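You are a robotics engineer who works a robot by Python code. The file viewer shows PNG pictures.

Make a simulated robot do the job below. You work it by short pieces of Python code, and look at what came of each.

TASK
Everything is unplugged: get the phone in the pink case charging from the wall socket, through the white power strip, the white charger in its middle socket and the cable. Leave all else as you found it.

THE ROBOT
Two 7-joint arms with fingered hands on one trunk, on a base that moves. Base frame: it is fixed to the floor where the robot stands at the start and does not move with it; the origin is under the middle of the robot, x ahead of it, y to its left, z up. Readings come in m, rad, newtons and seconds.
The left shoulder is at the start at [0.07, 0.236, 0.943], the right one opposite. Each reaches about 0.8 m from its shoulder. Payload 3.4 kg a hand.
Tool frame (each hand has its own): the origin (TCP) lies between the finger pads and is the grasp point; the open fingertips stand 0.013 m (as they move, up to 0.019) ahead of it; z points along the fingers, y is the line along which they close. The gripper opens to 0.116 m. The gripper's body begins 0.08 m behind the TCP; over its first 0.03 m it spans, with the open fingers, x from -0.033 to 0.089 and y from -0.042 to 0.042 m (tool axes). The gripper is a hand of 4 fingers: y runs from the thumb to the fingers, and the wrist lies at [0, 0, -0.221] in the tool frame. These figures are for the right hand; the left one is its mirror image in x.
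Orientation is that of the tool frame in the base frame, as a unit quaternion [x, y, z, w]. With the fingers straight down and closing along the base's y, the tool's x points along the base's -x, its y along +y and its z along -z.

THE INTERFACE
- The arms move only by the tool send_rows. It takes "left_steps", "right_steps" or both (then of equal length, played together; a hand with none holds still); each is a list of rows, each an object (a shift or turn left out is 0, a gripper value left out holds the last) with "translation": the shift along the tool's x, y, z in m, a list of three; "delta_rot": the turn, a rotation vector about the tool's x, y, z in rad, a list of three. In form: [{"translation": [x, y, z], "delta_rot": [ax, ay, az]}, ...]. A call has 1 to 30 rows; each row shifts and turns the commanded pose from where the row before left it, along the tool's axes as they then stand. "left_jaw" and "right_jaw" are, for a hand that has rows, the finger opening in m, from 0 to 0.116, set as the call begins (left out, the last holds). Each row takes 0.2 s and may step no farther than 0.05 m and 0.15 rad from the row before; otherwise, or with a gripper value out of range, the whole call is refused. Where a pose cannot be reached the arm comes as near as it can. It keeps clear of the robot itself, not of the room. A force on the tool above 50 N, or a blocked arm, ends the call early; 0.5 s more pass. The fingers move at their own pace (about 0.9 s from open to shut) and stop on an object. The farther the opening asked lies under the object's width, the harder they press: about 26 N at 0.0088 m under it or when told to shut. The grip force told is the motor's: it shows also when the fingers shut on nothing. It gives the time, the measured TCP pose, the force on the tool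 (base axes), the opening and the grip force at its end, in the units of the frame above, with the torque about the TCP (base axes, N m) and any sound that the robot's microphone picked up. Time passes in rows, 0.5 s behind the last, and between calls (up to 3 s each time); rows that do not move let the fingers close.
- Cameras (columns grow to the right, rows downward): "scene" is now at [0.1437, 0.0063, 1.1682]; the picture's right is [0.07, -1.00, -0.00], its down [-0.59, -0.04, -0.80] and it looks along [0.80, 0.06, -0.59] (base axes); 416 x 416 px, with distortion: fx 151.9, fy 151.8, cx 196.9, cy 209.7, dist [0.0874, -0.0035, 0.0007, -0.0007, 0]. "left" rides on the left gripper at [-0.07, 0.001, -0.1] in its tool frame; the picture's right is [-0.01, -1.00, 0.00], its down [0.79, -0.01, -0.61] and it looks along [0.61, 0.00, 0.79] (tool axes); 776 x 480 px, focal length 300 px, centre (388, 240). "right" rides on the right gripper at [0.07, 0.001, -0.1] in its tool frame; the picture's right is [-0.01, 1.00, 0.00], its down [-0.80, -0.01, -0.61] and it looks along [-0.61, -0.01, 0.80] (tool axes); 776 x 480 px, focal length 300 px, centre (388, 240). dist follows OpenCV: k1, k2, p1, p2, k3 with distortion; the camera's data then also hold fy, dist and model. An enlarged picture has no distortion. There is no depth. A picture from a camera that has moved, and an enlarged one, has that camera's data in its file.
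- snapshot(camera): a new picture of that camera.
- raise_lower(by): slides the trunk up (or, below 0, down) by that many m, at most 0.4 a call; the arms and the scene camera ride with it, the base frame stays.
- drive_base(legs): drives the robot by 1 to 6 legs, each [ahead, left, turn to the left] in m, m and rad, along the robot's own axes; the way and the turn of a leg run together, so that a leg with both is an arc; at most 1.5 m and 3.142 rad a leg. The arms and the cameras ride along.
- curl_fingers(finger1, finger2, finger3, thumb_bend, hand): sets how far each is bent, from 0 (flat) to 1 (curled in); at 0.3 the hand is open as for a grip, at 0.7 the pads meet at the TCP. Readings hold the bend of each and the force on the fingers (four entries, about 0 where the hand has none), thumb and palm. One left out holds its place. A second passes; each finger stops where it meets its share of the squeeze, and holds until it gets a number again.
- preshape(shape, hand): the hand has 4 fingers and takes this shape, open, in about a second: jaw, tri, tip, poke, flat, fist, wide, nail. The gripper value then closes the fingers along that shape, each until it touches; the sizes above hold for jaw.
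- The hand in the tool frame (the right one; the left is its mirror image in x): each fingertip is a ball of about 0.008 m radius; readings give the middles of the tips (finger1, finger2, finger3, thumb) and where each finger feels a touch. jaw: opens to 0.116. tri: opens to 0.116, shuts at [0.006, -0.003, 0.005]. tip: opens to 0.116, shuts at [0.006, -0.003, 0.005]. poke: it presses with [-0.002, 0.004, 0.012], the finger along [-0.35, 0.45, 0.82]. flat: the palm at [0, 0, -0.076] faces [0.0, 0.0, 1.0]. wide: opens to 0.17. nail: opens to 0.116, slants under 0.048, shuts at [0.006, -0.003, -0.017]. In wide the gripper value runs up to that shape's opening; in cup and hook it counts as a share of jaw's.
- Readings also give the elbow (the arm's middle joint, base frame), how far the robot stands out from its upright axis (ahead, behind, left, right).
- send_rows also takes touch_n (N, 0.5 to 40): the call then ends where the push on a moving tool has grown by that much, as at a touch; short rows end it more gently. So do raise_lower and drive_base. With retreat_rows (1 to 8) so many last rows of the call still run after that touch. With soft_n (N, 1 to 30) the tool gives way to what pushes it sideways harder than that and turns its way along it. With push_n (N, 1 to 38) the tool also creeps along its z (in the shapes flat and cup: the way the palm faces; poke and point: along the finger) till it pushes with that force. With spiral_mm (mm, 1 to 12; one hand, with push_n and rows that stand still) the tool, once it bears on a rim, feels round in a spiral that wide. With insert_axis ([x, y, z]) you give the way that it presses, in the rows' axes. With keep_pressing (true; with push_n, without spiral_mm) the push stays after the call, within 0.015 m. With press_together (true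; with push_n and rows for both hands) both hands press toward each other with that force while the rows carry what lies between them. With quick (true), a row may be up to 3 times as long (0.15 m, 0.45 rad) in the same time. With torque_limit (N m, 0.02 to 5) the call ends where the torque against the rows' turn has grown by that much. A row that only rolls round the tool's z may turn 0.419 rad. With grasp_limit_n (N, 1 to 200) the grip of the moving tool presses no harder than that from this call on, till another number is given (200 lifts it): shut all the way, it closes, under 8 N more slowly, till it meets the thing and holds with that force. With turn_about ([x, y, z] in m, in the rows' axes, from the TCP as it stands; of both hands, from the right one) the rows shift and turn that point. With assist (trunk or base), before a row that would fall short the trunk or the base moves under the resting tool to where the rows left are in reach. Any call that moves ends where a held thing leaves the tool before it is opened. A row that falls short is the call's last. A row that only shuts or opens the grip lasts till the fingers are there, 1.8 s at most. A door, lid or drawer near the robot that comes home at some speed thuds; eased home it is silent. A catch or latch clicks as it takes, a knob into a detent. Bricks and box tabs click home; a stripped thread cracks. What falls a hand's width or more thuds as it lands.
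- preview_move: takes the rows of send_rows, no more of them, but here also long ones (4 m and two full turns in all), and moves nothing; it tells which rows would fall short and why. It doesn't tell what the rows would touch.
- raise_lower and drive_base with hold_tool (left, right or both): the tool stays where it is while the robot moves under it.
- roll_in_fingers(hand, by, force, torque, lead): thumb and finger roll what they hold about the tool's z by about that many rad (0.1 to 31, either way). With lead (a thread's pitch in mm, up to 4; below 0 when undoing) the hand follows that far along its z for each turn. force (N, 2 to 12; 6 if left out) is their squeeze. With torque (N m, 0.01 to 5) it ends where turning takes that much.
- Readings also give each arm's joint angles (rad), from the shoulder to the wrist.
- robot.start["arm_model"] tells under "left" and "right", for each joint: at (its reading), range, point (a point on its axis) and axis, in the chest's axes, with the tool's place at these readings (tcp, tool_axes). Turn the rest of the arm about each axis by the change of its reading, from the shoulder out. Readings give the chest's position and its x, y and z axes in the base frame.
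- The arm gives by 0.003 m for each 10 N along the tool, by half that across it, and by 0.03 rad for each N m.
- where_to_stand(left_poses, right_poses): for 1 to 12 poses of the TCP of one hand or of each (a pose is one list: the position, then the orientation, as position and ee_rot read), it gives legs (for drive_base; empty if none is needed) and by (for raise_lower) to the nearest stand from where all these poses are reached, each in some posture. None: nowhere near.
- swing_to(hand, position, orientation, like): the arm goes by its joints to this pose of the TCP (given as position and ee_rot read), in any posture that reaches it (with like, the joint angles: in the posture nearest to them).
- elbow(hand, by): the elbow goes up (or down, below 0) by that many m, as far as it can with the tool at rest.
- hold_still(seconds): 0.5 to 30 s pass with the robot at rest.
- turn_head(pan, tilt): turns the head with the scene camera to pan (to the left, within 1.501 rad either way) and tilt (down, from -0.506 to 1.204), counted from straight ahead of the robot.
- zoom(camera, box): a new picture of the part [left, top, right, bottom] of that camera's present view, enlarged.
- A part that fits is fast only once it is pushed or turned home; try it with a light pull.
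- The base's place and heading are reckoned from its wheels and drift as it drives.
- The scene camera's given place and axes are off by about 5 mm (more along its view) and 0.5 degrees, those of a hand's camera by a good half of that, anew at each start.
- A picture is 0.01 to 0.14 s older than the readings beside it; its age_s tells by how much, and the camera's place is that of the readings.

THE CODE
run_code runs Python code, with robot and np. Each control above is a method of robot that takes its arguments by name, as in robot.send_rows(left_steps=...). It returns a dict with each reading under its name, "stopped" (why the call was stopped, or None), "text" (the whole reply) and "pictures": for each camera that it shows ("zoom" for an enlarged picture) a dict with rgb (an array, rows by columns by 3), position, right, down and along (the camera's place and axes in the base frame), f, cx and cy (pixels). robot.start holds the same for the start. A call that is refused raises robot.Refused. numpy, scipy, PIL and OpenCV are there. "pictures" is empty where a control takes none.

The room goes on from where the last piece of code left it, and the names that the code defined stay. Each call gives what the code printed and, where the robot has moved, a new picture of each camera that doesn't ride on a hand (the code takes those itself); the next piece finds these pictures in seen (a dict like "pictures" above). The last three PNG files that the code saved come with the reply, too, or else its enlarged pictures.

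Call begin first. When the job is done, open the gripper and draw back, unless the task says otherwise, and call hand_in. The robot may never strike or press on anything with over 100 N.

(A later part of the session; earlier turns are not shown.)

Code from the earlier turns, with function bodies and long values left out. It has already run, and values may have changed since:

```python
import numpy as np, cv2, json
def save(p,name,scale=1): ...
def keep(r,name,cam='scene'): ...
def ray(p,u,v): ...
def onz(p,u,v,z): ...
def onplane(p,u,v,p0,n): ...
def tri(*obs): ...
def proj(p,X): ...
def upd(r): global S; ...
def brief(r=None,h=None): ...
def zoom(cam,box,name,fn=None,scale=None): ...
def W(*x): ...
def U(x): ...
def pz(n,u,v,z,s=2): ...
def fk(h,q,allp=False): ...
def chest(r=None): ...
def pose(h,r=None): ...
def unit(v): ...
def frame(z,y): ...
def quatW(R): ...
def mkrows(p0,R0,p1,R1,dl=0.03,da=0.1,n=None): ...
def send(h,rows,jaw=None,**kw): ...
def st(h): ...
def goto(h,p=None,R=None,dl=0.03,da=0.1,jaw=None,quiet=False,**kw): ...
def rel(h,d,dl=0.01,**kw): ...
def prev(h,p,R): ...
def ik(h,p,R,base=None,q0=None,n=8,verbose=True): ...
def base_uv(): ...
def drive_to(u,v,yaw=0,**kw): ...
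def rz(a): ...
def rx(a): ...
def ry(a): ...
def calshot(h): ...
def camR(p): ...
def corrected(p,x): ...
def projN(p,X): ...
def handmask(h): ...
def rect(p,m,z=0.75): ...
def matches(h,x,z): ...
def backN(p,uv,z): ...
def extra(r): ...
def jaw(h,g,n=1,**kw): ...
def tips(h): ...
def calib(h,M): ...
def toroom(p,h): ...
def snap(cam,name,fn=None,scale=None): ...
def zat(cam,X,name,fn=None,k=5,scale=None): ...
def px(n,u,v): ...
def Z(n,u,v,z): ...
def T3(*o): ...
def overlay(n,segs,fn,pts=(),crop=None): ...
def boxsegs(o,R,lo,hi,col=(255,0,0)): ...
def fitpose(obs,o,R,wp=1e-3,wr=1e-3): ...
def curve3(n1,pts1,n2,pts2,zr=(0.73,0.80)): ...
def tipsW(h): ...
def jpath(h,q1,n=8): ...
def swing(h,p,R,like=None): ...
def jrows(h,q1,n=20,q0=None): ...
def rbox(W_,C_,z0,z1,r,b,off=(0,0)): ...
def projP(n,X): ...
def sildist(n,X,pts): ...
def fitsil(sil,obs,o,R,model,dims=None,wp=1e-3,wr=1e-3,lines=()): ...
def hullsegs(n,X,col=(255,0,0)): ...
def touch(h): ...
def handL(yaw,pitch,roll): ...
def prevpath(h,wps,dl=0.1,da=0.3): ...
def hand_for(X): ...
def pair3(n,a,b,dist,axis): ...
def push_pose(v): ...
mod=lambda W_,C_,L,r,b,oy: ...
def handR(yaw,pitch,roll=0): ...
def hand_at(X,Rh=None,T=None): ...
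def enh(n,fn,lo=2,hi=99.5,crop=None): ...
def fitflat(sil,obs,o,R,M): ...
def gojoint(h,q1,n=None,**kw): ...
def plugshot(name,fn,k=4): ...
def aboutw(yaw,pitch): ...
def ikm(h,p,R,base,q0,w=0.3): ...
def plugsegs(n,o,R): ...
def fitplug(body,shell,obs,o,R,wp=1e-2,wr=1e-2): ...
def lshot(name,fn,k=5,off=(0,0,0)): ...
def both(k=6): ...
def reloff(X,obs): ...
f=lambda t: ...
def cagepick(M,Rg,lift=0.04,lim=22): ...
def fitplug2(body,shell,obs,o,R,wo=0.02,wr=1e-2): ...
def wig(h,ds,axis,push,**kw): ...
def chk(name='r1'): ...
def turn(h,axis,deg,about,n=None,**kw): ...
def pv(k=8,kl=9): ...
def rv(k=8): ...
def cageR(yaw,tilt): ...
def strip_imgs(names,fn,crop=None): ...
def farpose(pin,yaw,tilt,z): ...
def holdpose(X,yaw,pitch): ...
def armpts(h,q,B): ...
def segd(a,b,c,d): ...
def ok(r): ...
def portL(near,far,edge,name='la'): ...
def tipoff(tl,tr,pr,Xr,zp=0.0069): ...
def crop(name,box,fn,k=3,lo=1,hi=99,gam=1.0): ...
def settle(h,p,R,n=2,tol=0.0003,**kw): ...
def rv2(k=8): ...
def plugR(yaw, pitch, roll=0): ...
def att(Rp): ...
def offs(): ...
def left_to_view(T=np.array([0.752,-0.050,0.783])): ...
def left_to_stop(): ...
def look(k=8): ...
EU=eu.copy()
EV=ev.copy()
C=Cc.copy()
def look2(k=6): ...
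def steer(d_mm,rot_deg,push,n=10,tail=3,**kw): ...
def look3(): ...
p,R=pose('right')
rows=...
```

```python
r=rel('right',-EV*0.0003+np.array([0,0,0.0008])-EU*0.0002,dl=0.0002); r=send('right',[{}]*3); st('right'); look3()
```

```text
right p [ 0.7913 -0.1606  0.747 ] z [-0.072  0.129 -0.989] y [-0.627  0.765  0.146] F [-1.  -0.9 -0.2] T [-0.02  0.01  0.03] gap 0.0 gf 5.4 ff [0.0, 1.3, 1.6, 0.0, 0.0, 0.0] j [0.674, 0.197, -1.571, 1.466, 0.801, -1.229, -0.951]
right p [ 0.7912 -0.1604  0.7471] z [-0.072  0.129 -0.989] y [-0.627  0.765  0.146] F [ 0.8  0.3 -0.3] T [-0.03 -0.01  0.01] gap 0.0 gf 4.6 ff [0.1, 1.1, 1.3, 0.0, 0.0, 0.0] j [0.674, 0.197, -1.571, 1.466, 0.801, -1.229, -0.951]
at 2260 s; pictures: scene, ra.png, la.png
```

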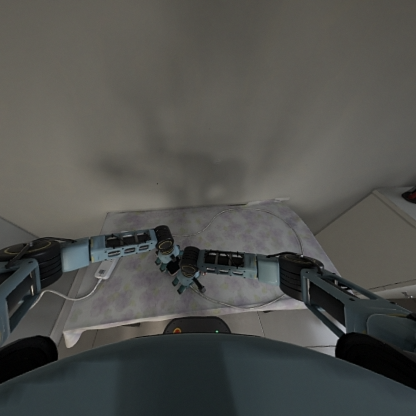

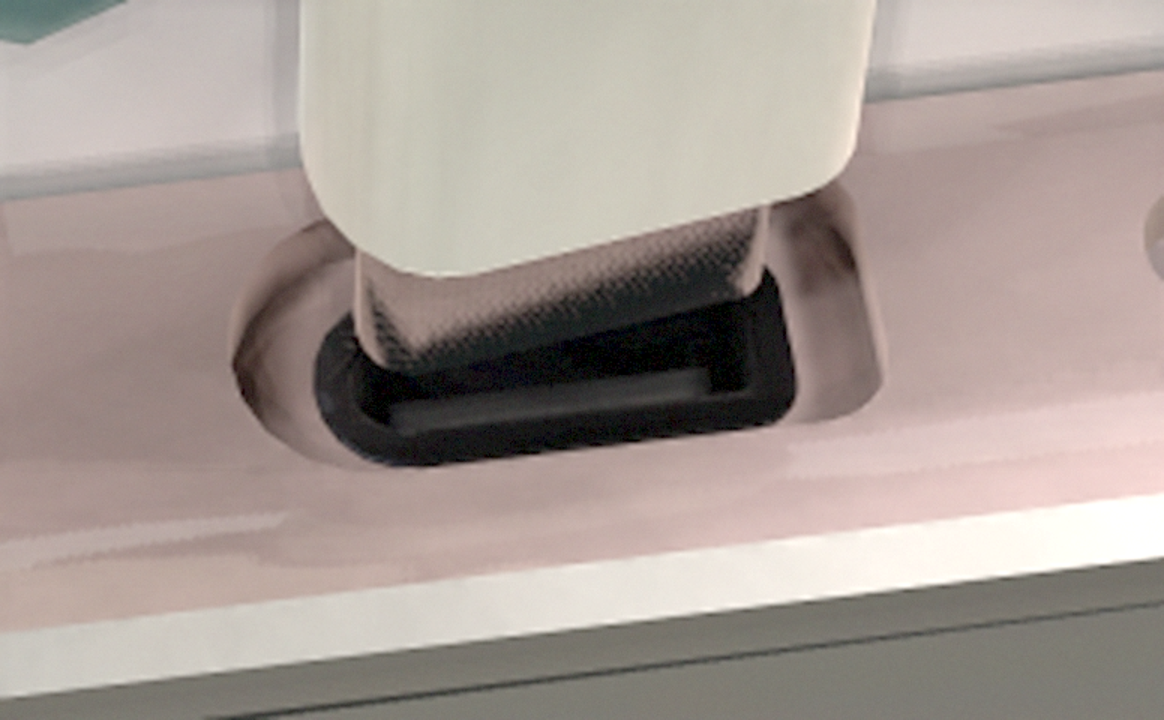

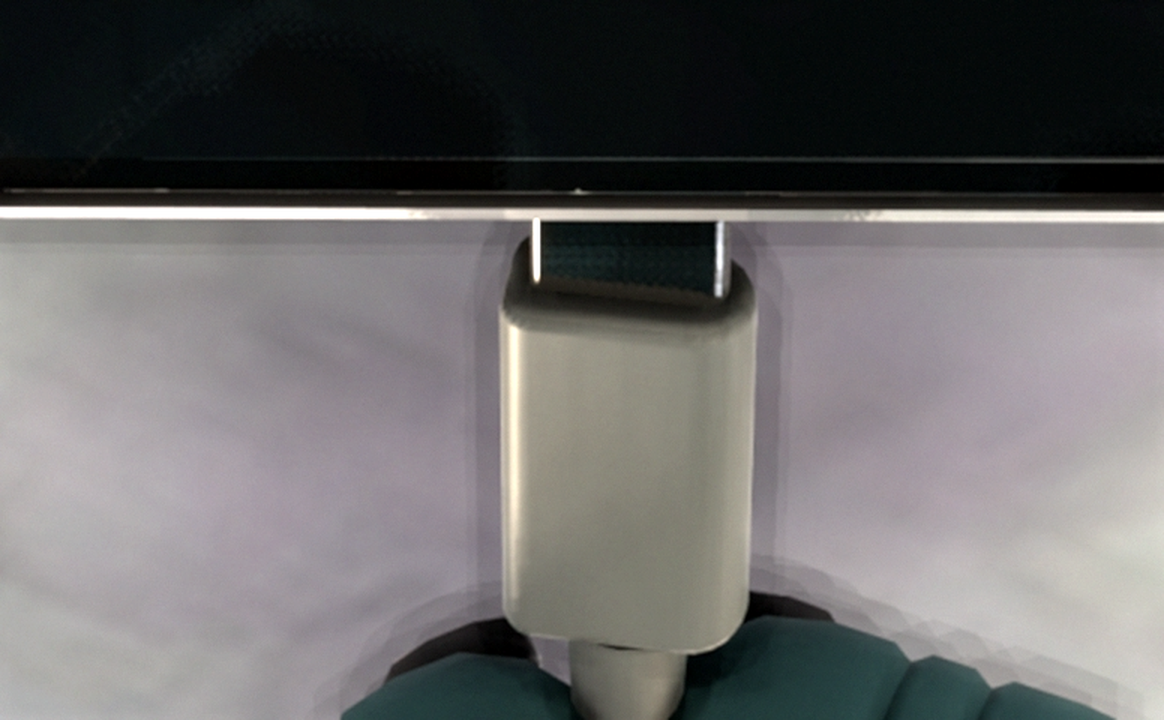

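```python
pA,RA=pose('right')
r=wig('right',[(0,0,0)]*6,EU,2.5); look3()
```

```text
right p [ 0.7935 -0.1586  0.7487] z [-0.072  0.129 -0.989] y [-0.627  0.765  0.146] F [-1.9 -0.9  0.6] T [ 0.01 -0.04  0.02] gap 0.0 gf 4.9 ff [0.0, 1.5, 2.0, 0.1, 0.0, 0.0] j [0.675, 0.194, -1.569, 1.461, 0.803, -1.229, -0.953]
moved mm [2.3 1.8 1.6]
at 2265 s; pictures: scene, ra.png, la.png
```

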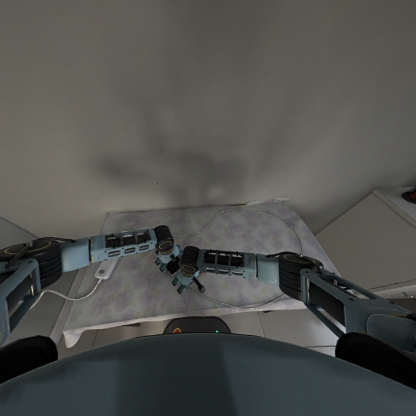

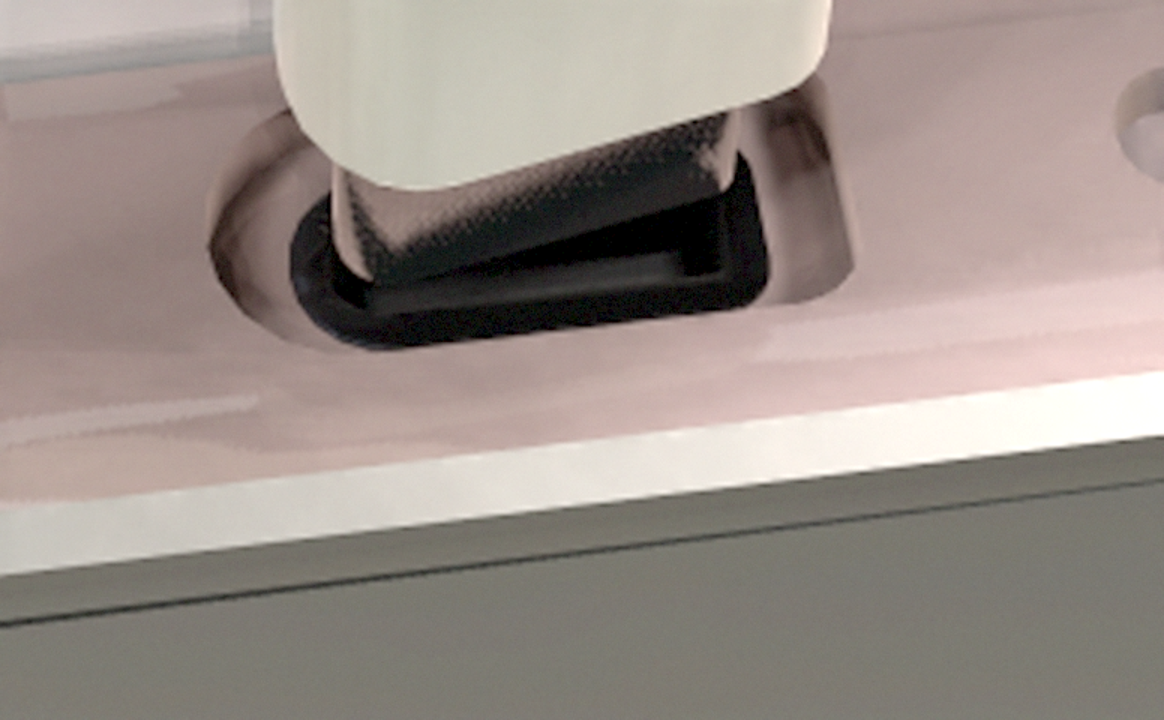

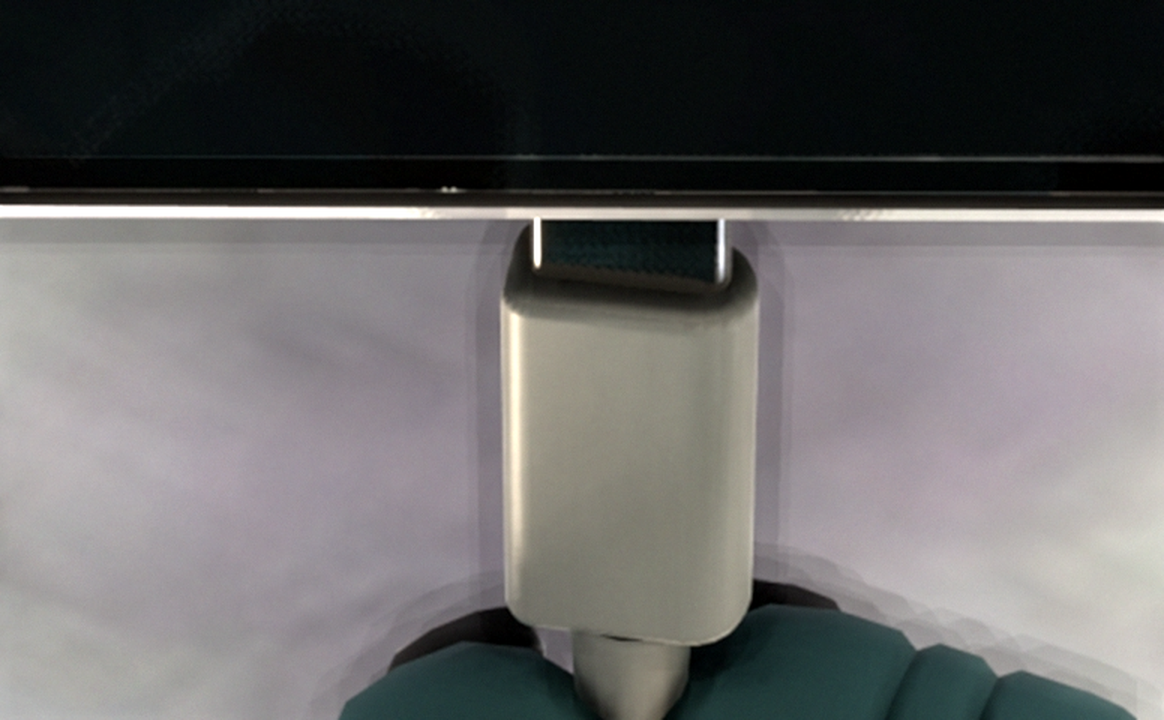

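```python
r=steer(np.array([0,0,-4.0]),np.zeros(3),1.5,n=10,tail=5); look3()
```

```text
right p [ 0.7907 -0.1601  0.7426] z [-0.072  0.129 -0.989] y [-0.627  0.765  0.146] F [-1.5 -0.4  0.5] T [-0.   -0.04 -0.02] gap 0.0 gf 9.3 ff [0.1, 2.8, 2.3, 0.0, 0.0, 0.0] j [0.668, 0.192, -1.571, 1.449, 0.799, -1.218, -0.958]
from A: EU -0.27 EV 0.58 EZ -4.50
['right_touch: [-, [-0.0223, 0.0019, -0.0153], [-0.0225, -0.0022, -0.0153], -]']
at 2268 s; pictures: scene, ra.png, la.png
```

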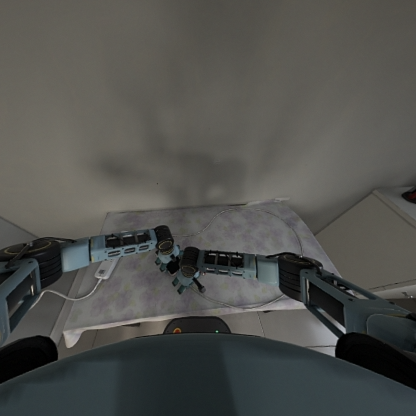

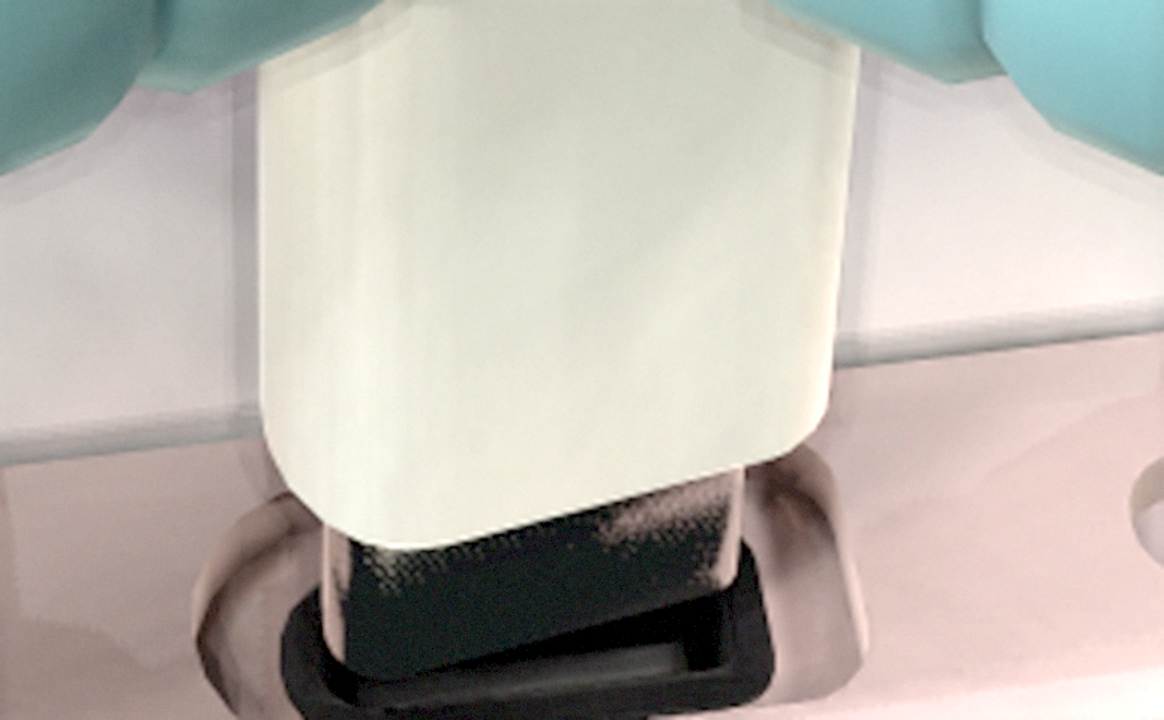

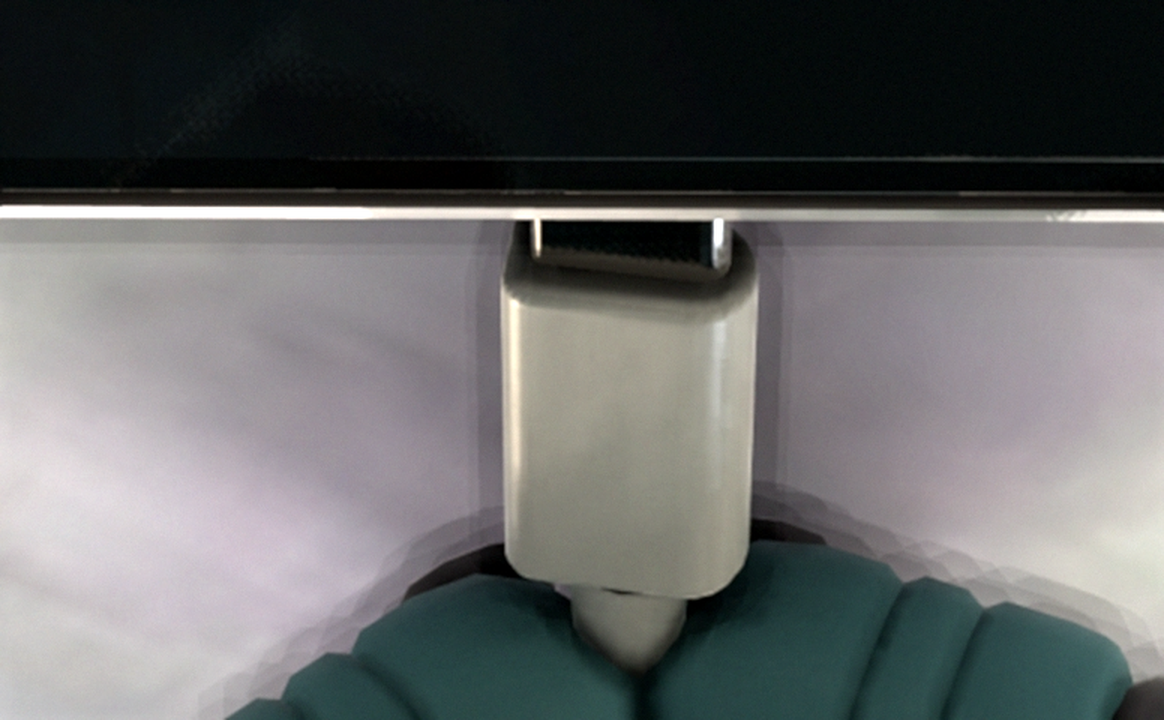

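```python
FP=[-0.022,0,-0.0125]
r=steer(np.array([0,0,0.3]),EU*7,1.2,n=10,tail=4); 
def look3():
    p,R=pose('right')
    z=zat('right',p+R@np.array([-0.050,0,-0.012]),'ra','ra.png',k=13); crop('ra',(0,0,1164,720),'ra.png',k=1,gam=0.6)
    zat('left',C-EU*0.088+[0,0,0.757],'la','la.png',k=9); enh('la','la.png',0.5,99.5)
look3()
```

```text
right p [ 0.7902 -0.1599  0.7445] z [-0.144  0.223 -0.964] y [-0.614  0.744  0.264] F [-0.7 -0.7  0. ] T [ 0.   -0.01  0.01] gap 0.0 gf 10.0 ff [0.0, 3.1, 2.3, 0.0, 0.0, 0.0] j [0.651, 0.234, -1.52, 1.435, 0.915, -1.147, -1.077]
from A: EU -0.53 EV 0.94 EZ -2.60
['right_touch: [-, [-0.0223, 0.0017, -0.0151], [-0.0218, -0.002, -0.0147], -]']
at 2273 s; pictures: scene, ra.png, la.png
```

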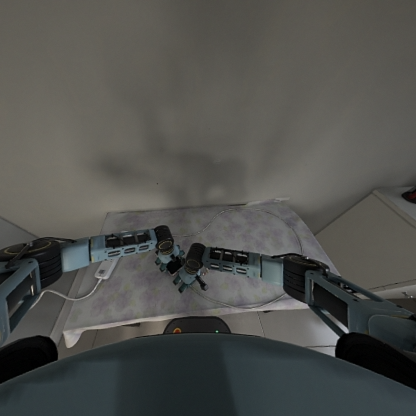

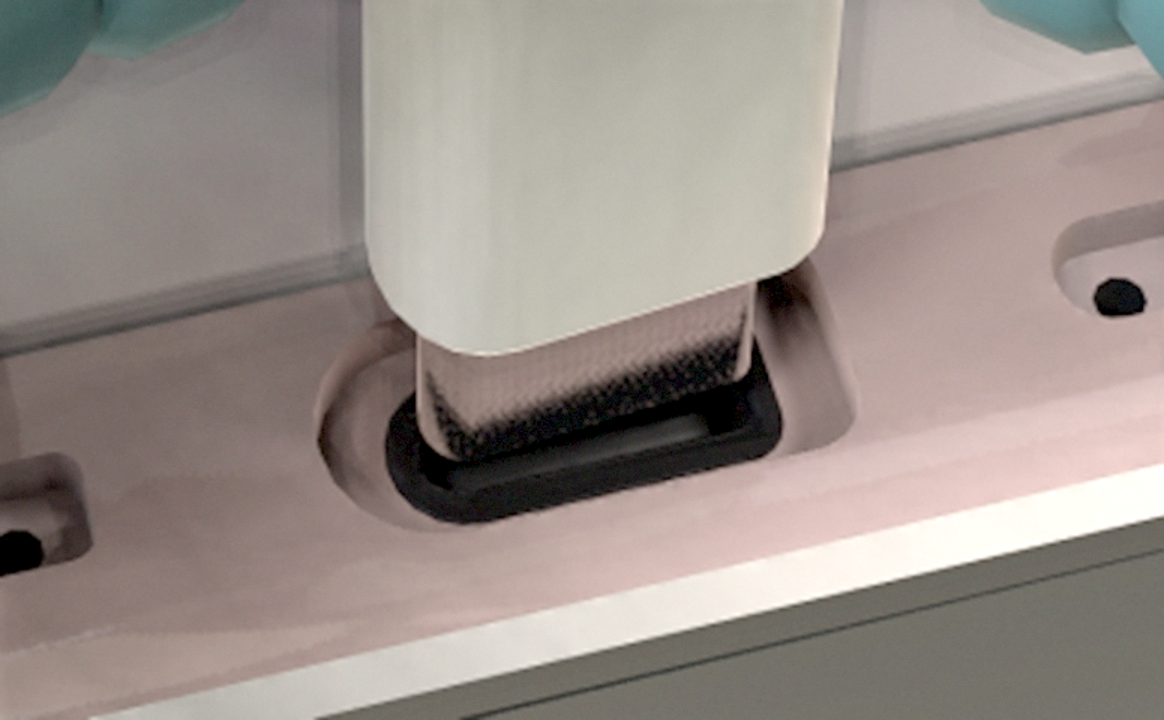

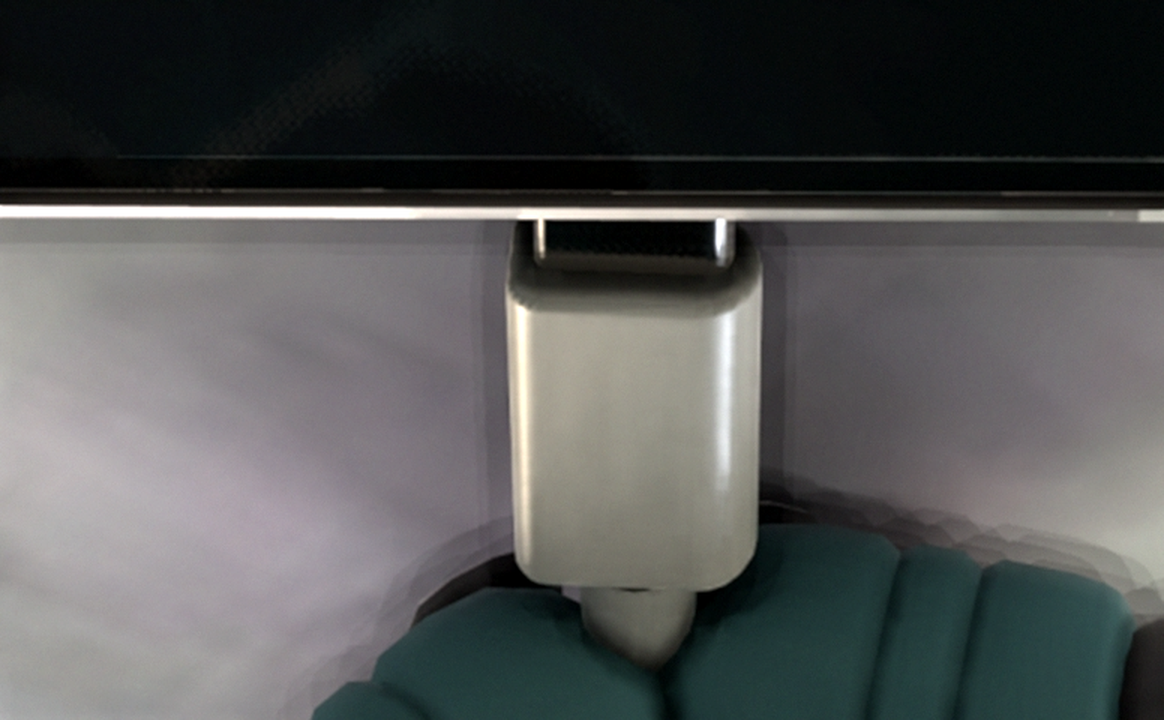

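```python
r=wig('right',[(0,0,0)]*10,EU,8); touch('right'); st('left'); look3()
```

```text
right p [ 0.7945 -0.1569  0.7433] z [-0.144  0.223 -0.964] y [-0.614  0.744  0.264] F [-4.2 -3.3  1.1] T [ 0.05 -0.05  0.01] gap 0.0 gf 4.7 ff [0.0, 4.2, 3.6, 0.0, 0.1, 0.1] j [0.656, 0.223, -1.517, 1.419, 0.92, -1.148, -1.082]
moved mm [ 4.3  3.1 -1.2]
['right_touch: [-, [-0.0216, 0.0016, -0.0149], [-0.0222, -0.0023, -0.0151], -]']
left p [ 0.8798 -0.0928  0.7657] z [-0.031 -0.019 -0.999] y [-0.615  0.788  0.005] F [ 3.4  2.6 -1. ] T [-0.    0.01 -0.01] gap 0.0695 gf 13.6 ff [12.3, 12.2, 12.3, 0.0, 12.2, 0.0] j [0.885, 0.59, -1.63, 1.6, 0.986, -1.173, -2.866]
at 2277 s; pictures: scene, ra.png, la.png
```

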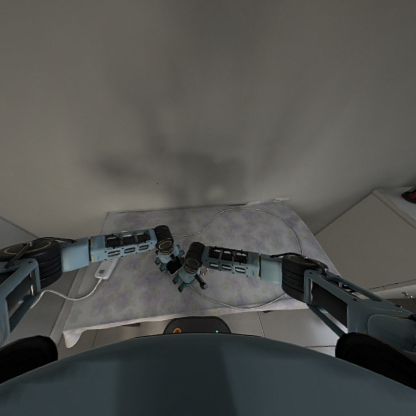

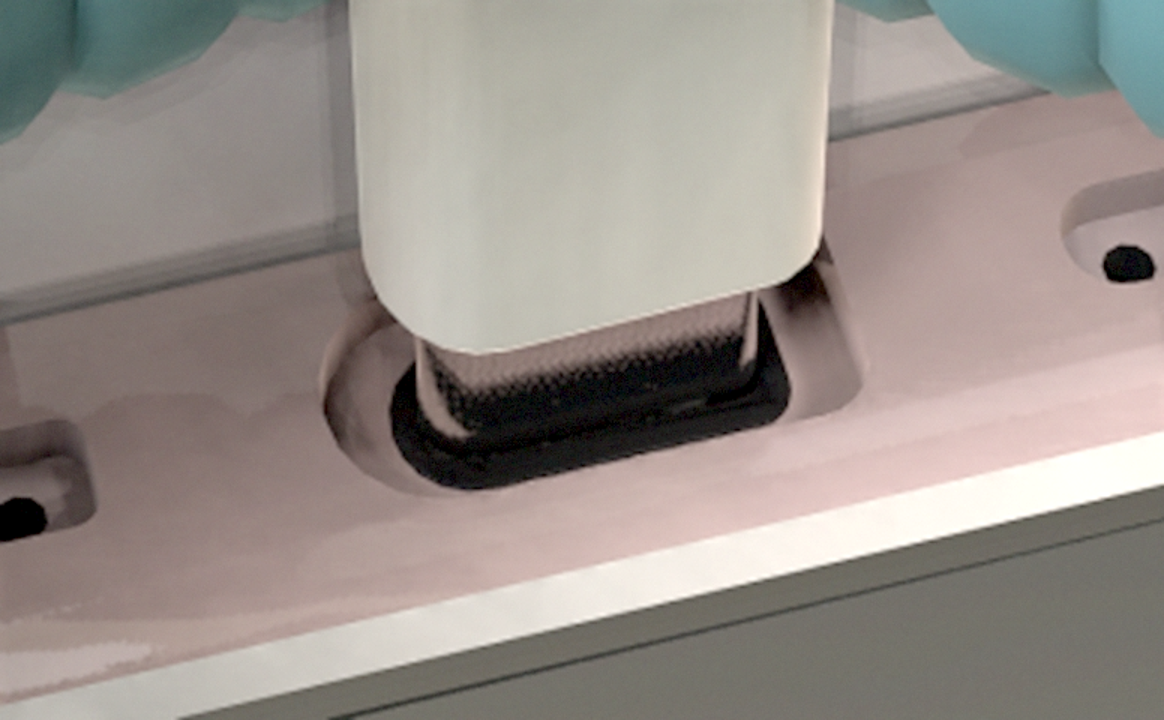

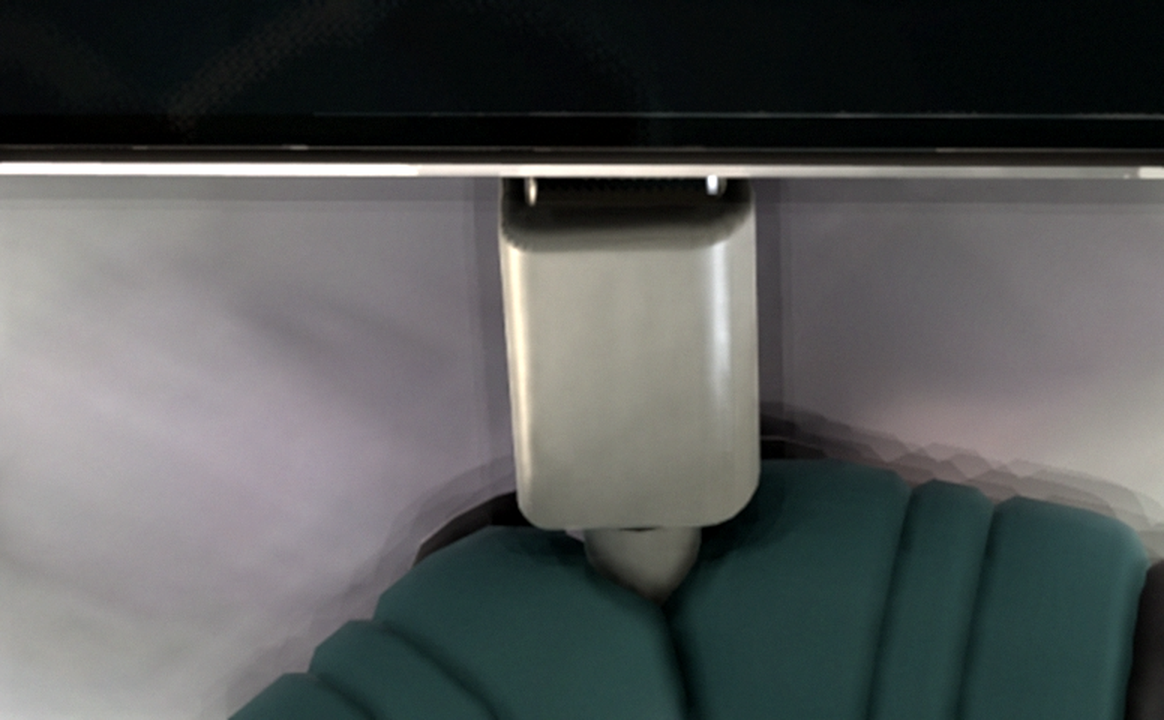

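```python
r=steer(EV*0.8,-EU*5,12,n=8,tail=5); st('left'); look3()
```

```text
right p [ 0.7988 -0.1535  0.744 ] z [-0.094  0.16  -0.983] y [-0.619  0.763  0.184] F [-8.8 -7.7  0.7] T [ 0.08 -0.12 -0.06] gap 0.0 gf 4.6 ff [0.0, 3.7, 3.7, 0.0, 0.0, 0.0] j [0.668, 0.182, -1.548, 1.41, 0.841, -1.192, -1.002]
from A: EU 10.16 EV 0.80 EZ -3.10
['right_touch: [-, [-0.0206, 0.0004, -0.0142], [-0.0215, -0.0015, -0.0142], -]']
left p [ 0.8817 -0.0906  0.7647] z [-0.03  -0.016 -0.999] y [-0.617  0.787  0.006] F [8.3 7.7 0.7] T [ 0.02 -0.01 -0.01] gap 0.0696 gf 13.4 ff [12.4, 11.9, 12.0, 0.0, 12.1, 0.0] j [0.885, 0.592, -1.63, 1.599, 0.986, -1.173, -2.868]
at 2282 s; pictures: scene, ra.png, la.png
```

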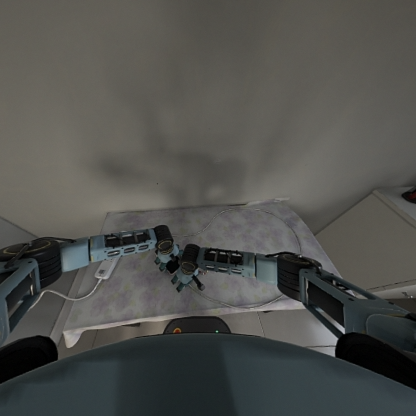

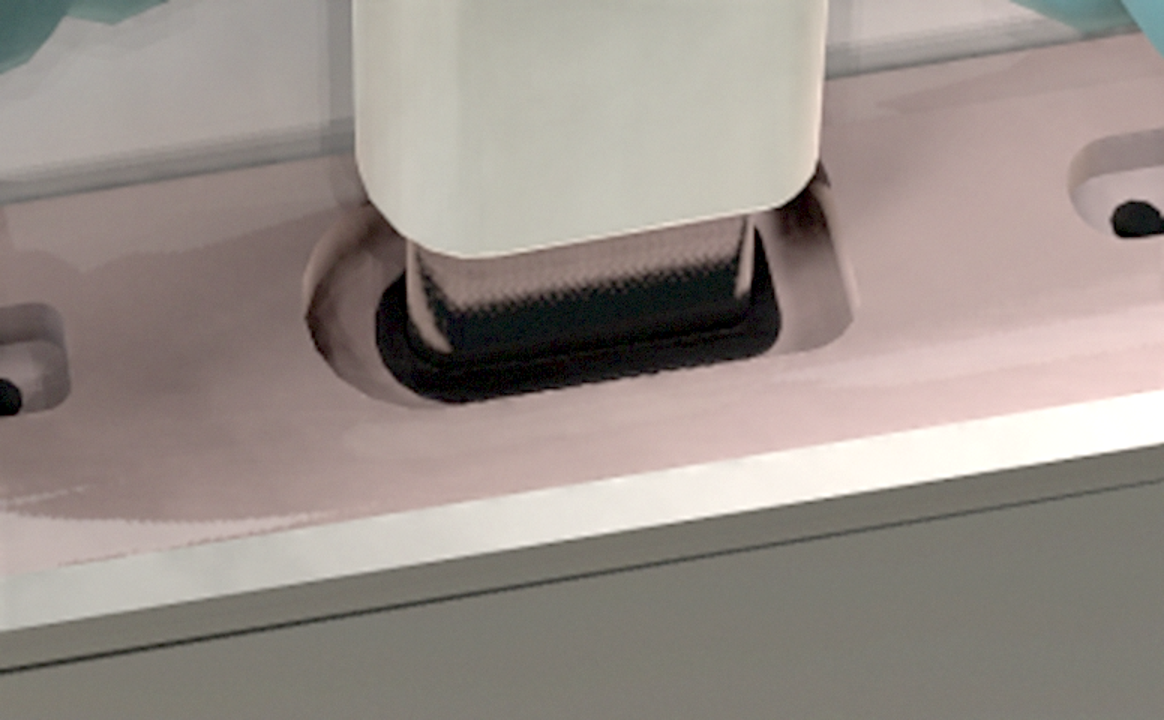

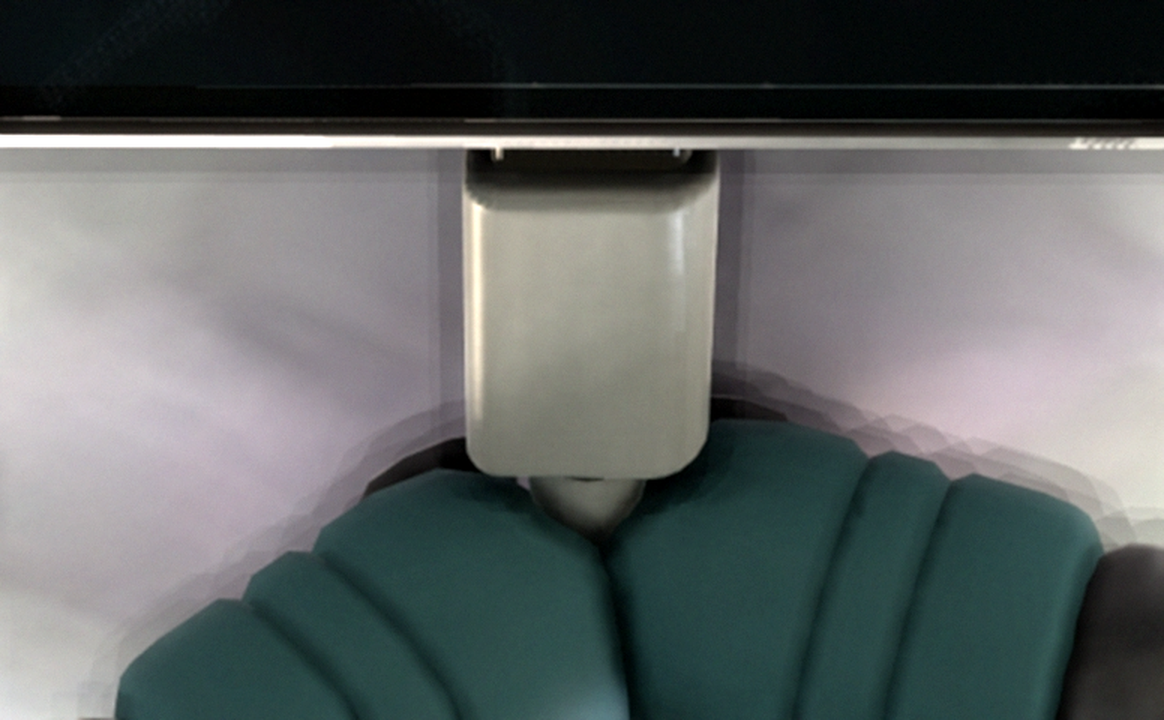

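```python
r=steer(np.array([0,0,0.4]),-EU*3,17,n=6,tail=7); st('left'); look3()
```

```text
right p [ 0.803  -0.1499  0.7437] z [-0.067  0.12  -0.99 ] y [-0.626  0.768  0.136] F [-10.2  -7.7   1.9] T [ 0.07 -0.13 -0.01] gap 0.0 gf 6.3 ff [0.1, 4.6, 5.5, 0.0, 0.1, 0.1] j [0.681, 0.143, -1.564, 1.382, 0.81, -1.222, -0.976]
from A: EU 15.66 EV 1.04 EZ -3.40
['right_touch: [-, [-0.0188, 0.0019, -0.0093], [-0.021, -0.0023, -0.0093], -]']
left p [ 0.8835 -0.0906  0.7641] z [-0.028 -0.015 -0.999] y [-0.617  0.787  0.006] F [11.5  7.8 -0.7] T [ 0.02 -0.05  0.01] gap 0.0693 gf 13.1 ff [12.3, 12.2, 12.6, 0.1, 12.2, 0.0] j [0.887, 0.593, -1.63, 1.599, 0.984, -1.171, -2.868]
at 2286 s; pictures: scene, ra.png, la.png
```

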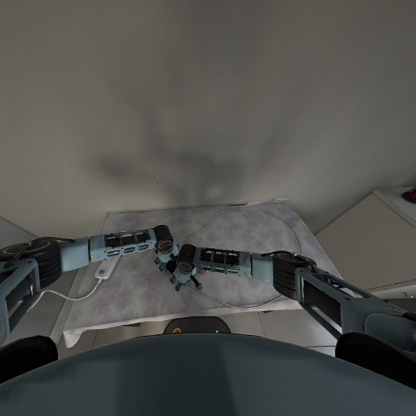

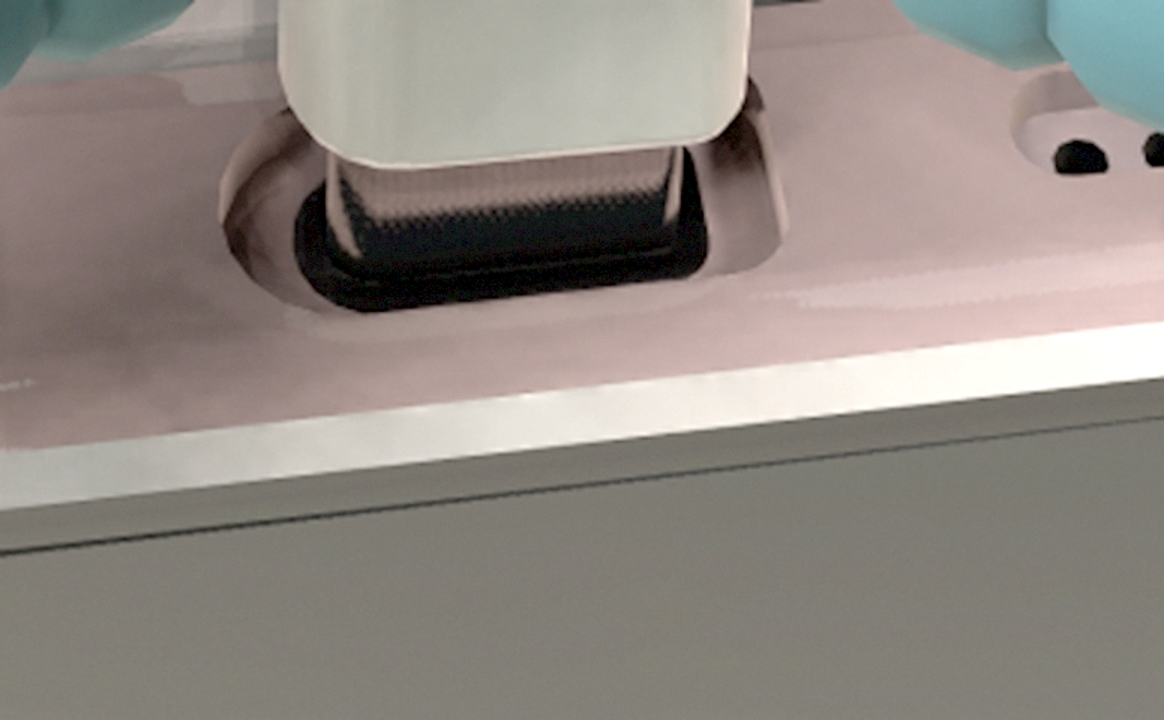

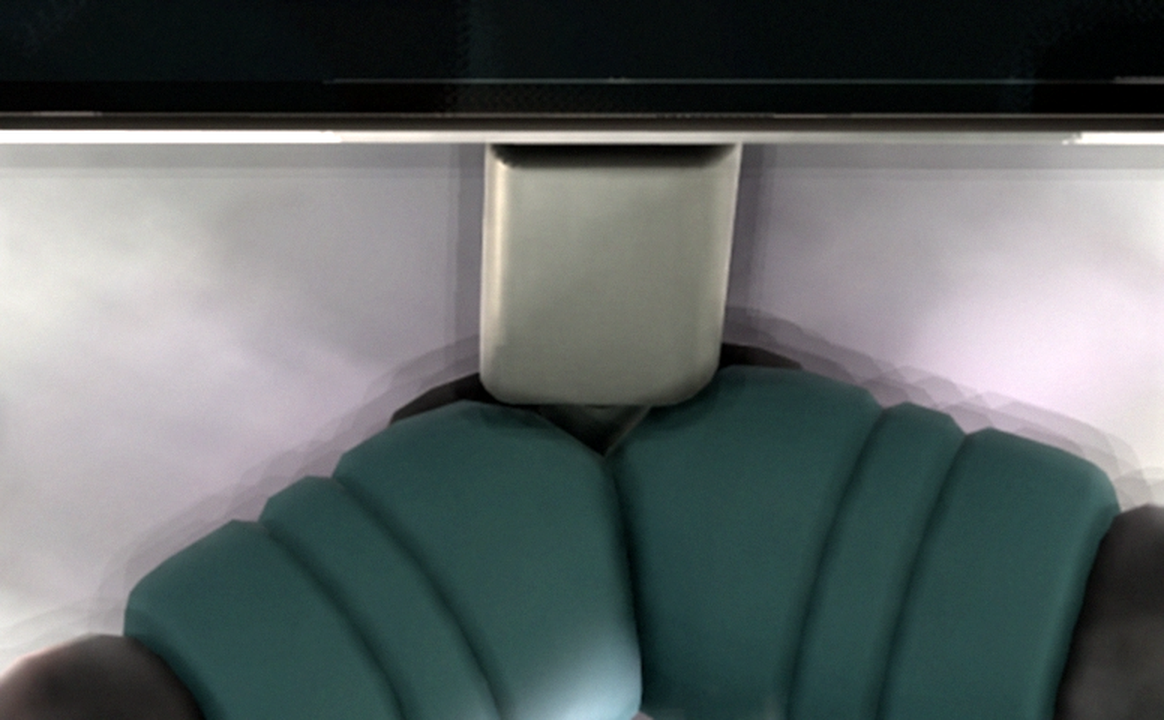

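```python
r=steer(np.array([0,0,3.3])-EV*0.4,np.zeros(3),10,n=10,tail=4); st('left'); look3()
```

```text
right p [ 0.8007 -0.1514  0.7475] z [-0.07   0.117 -0.991] y [-0.626  0.768  0.135] F [-8.5 -6.6 -1. ] T [ 0.02 -0.03 -0.03] gap 0.0 gf 23.8 ff [0.0, 17.6, 19.9, 0.1, 0.0, 0.1] j [0.684, 0.15, -1.562, 1.398, 0.812, -1.232, -0.97]
from A: EU 12.98 EV 1.28 EZ 0.40
['right_touch: [-, [-0.0191, 0.0009, -0.0095], [-0.0189, -0.0027, -0.0094], -]']
left p [ 0.8812 -0.0904  0.765 ] z [-0.029 -0.018 -0.999] y [-0.615  0.788  0.004] F [7.5 7.1 0.5] T [ 0.03 -0.05  0.04] gap 0.0693 gf 12.4 ff [12.1, 12.7, 12.4, 0.0, 12.2, 0.0] j [0.885, 0.592, -1.63, 1.6, 0.984, -1.171, -2.866]
at 2289 s; pictures: scene, ra.png, la.png
```

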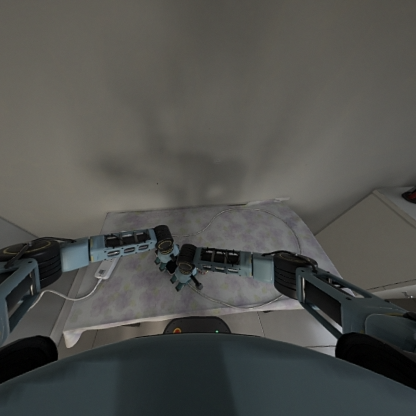

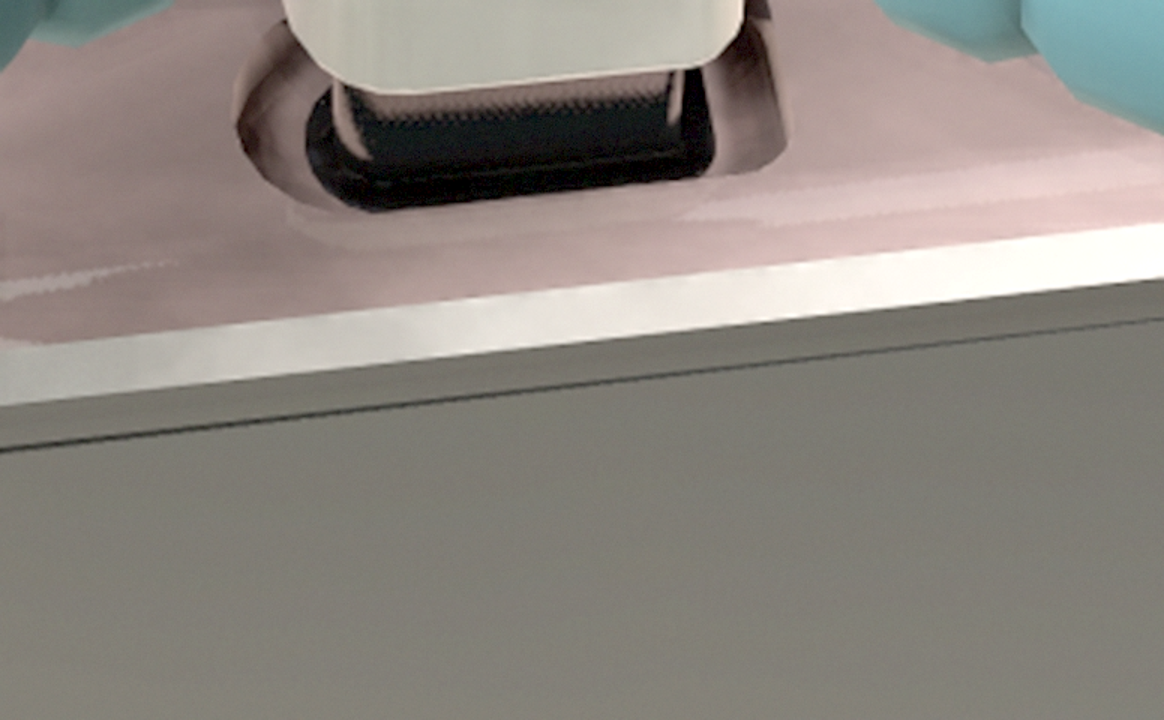

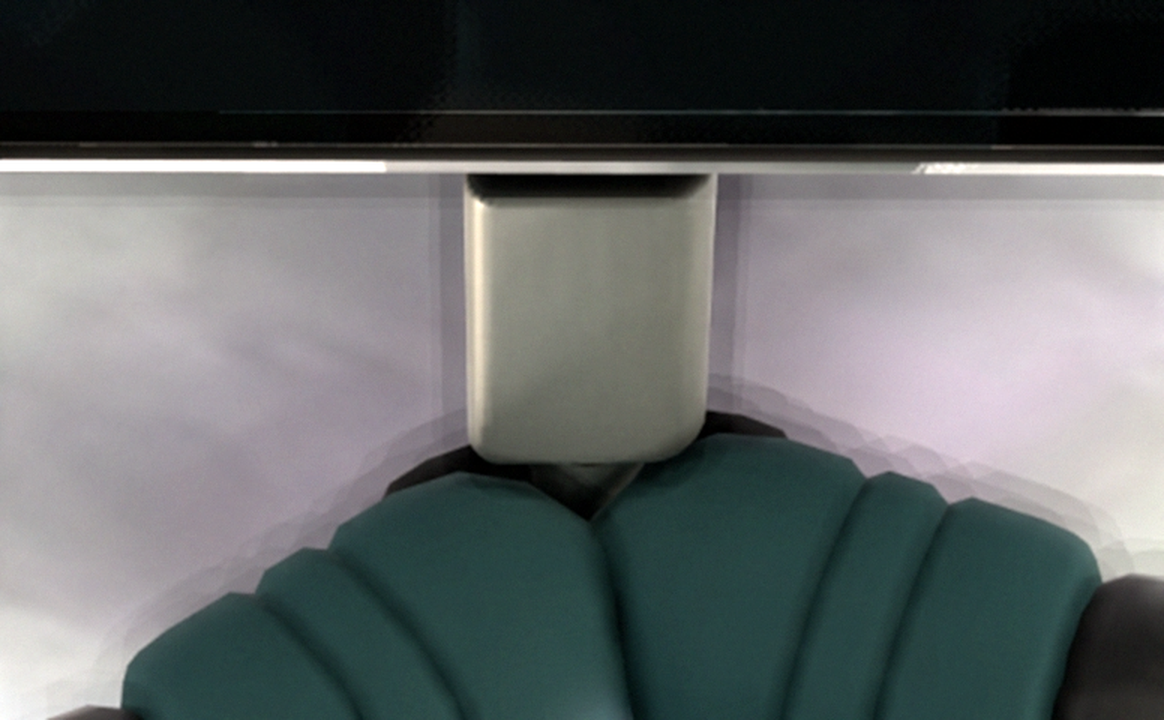

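```python
def look3():
    p,R=pose('right')
    z=zat('right',p+R@np.array([-0.042,0,-0.010]),'ra','ra.png',k=10); crop('ra',(0,0,1164,720),'ra.png',k=1,gam=0.6)
    zat('left',C-EU*0.082+[0,0,0.757],'la','la.png',k=9); enh('la','la.png',0.5,99.5)
r=steer(np.array([0,0,0.8]),np.zeros(3),19,n=6,tail=7); st('left'); look3()
```

```text
right p [ 0.8053 -0.1509  0.7481] z [-0.067  0.121 -0.99 ] y [-0.624  0.769  0.136] F [-13.6 -13.    3.2] T [ 0.16 -0.17 -0.06] gap 0.0 gf 24.1 ff [0.1, 0.0, 0.0, 0.1, 0.0, 0.0] j [0.688, 0.136, -1.557, 1.379, 0.815, -1.23, -0.979]
from A: EU 16.90 EV -1.15 EZ 1.00
[]
left p [ 0.8821 -0.0887  0.7645] z [-0.027 -0.012 -1.   ] y [-0.615  0.788  0.007] F [12.9 11.3 -0.3] T [ 0.02 -0.06 -0.08] gap 0.069 gf 12.9 ff [12.3, 12.9, 12.3, 0.1, 12.0, 0.0] j [0.887, 0.593, -1.63, 1.597, 0.983, -1.171, -2.869]
at 2293 s; pictures: scene, ra.png, la.png
```

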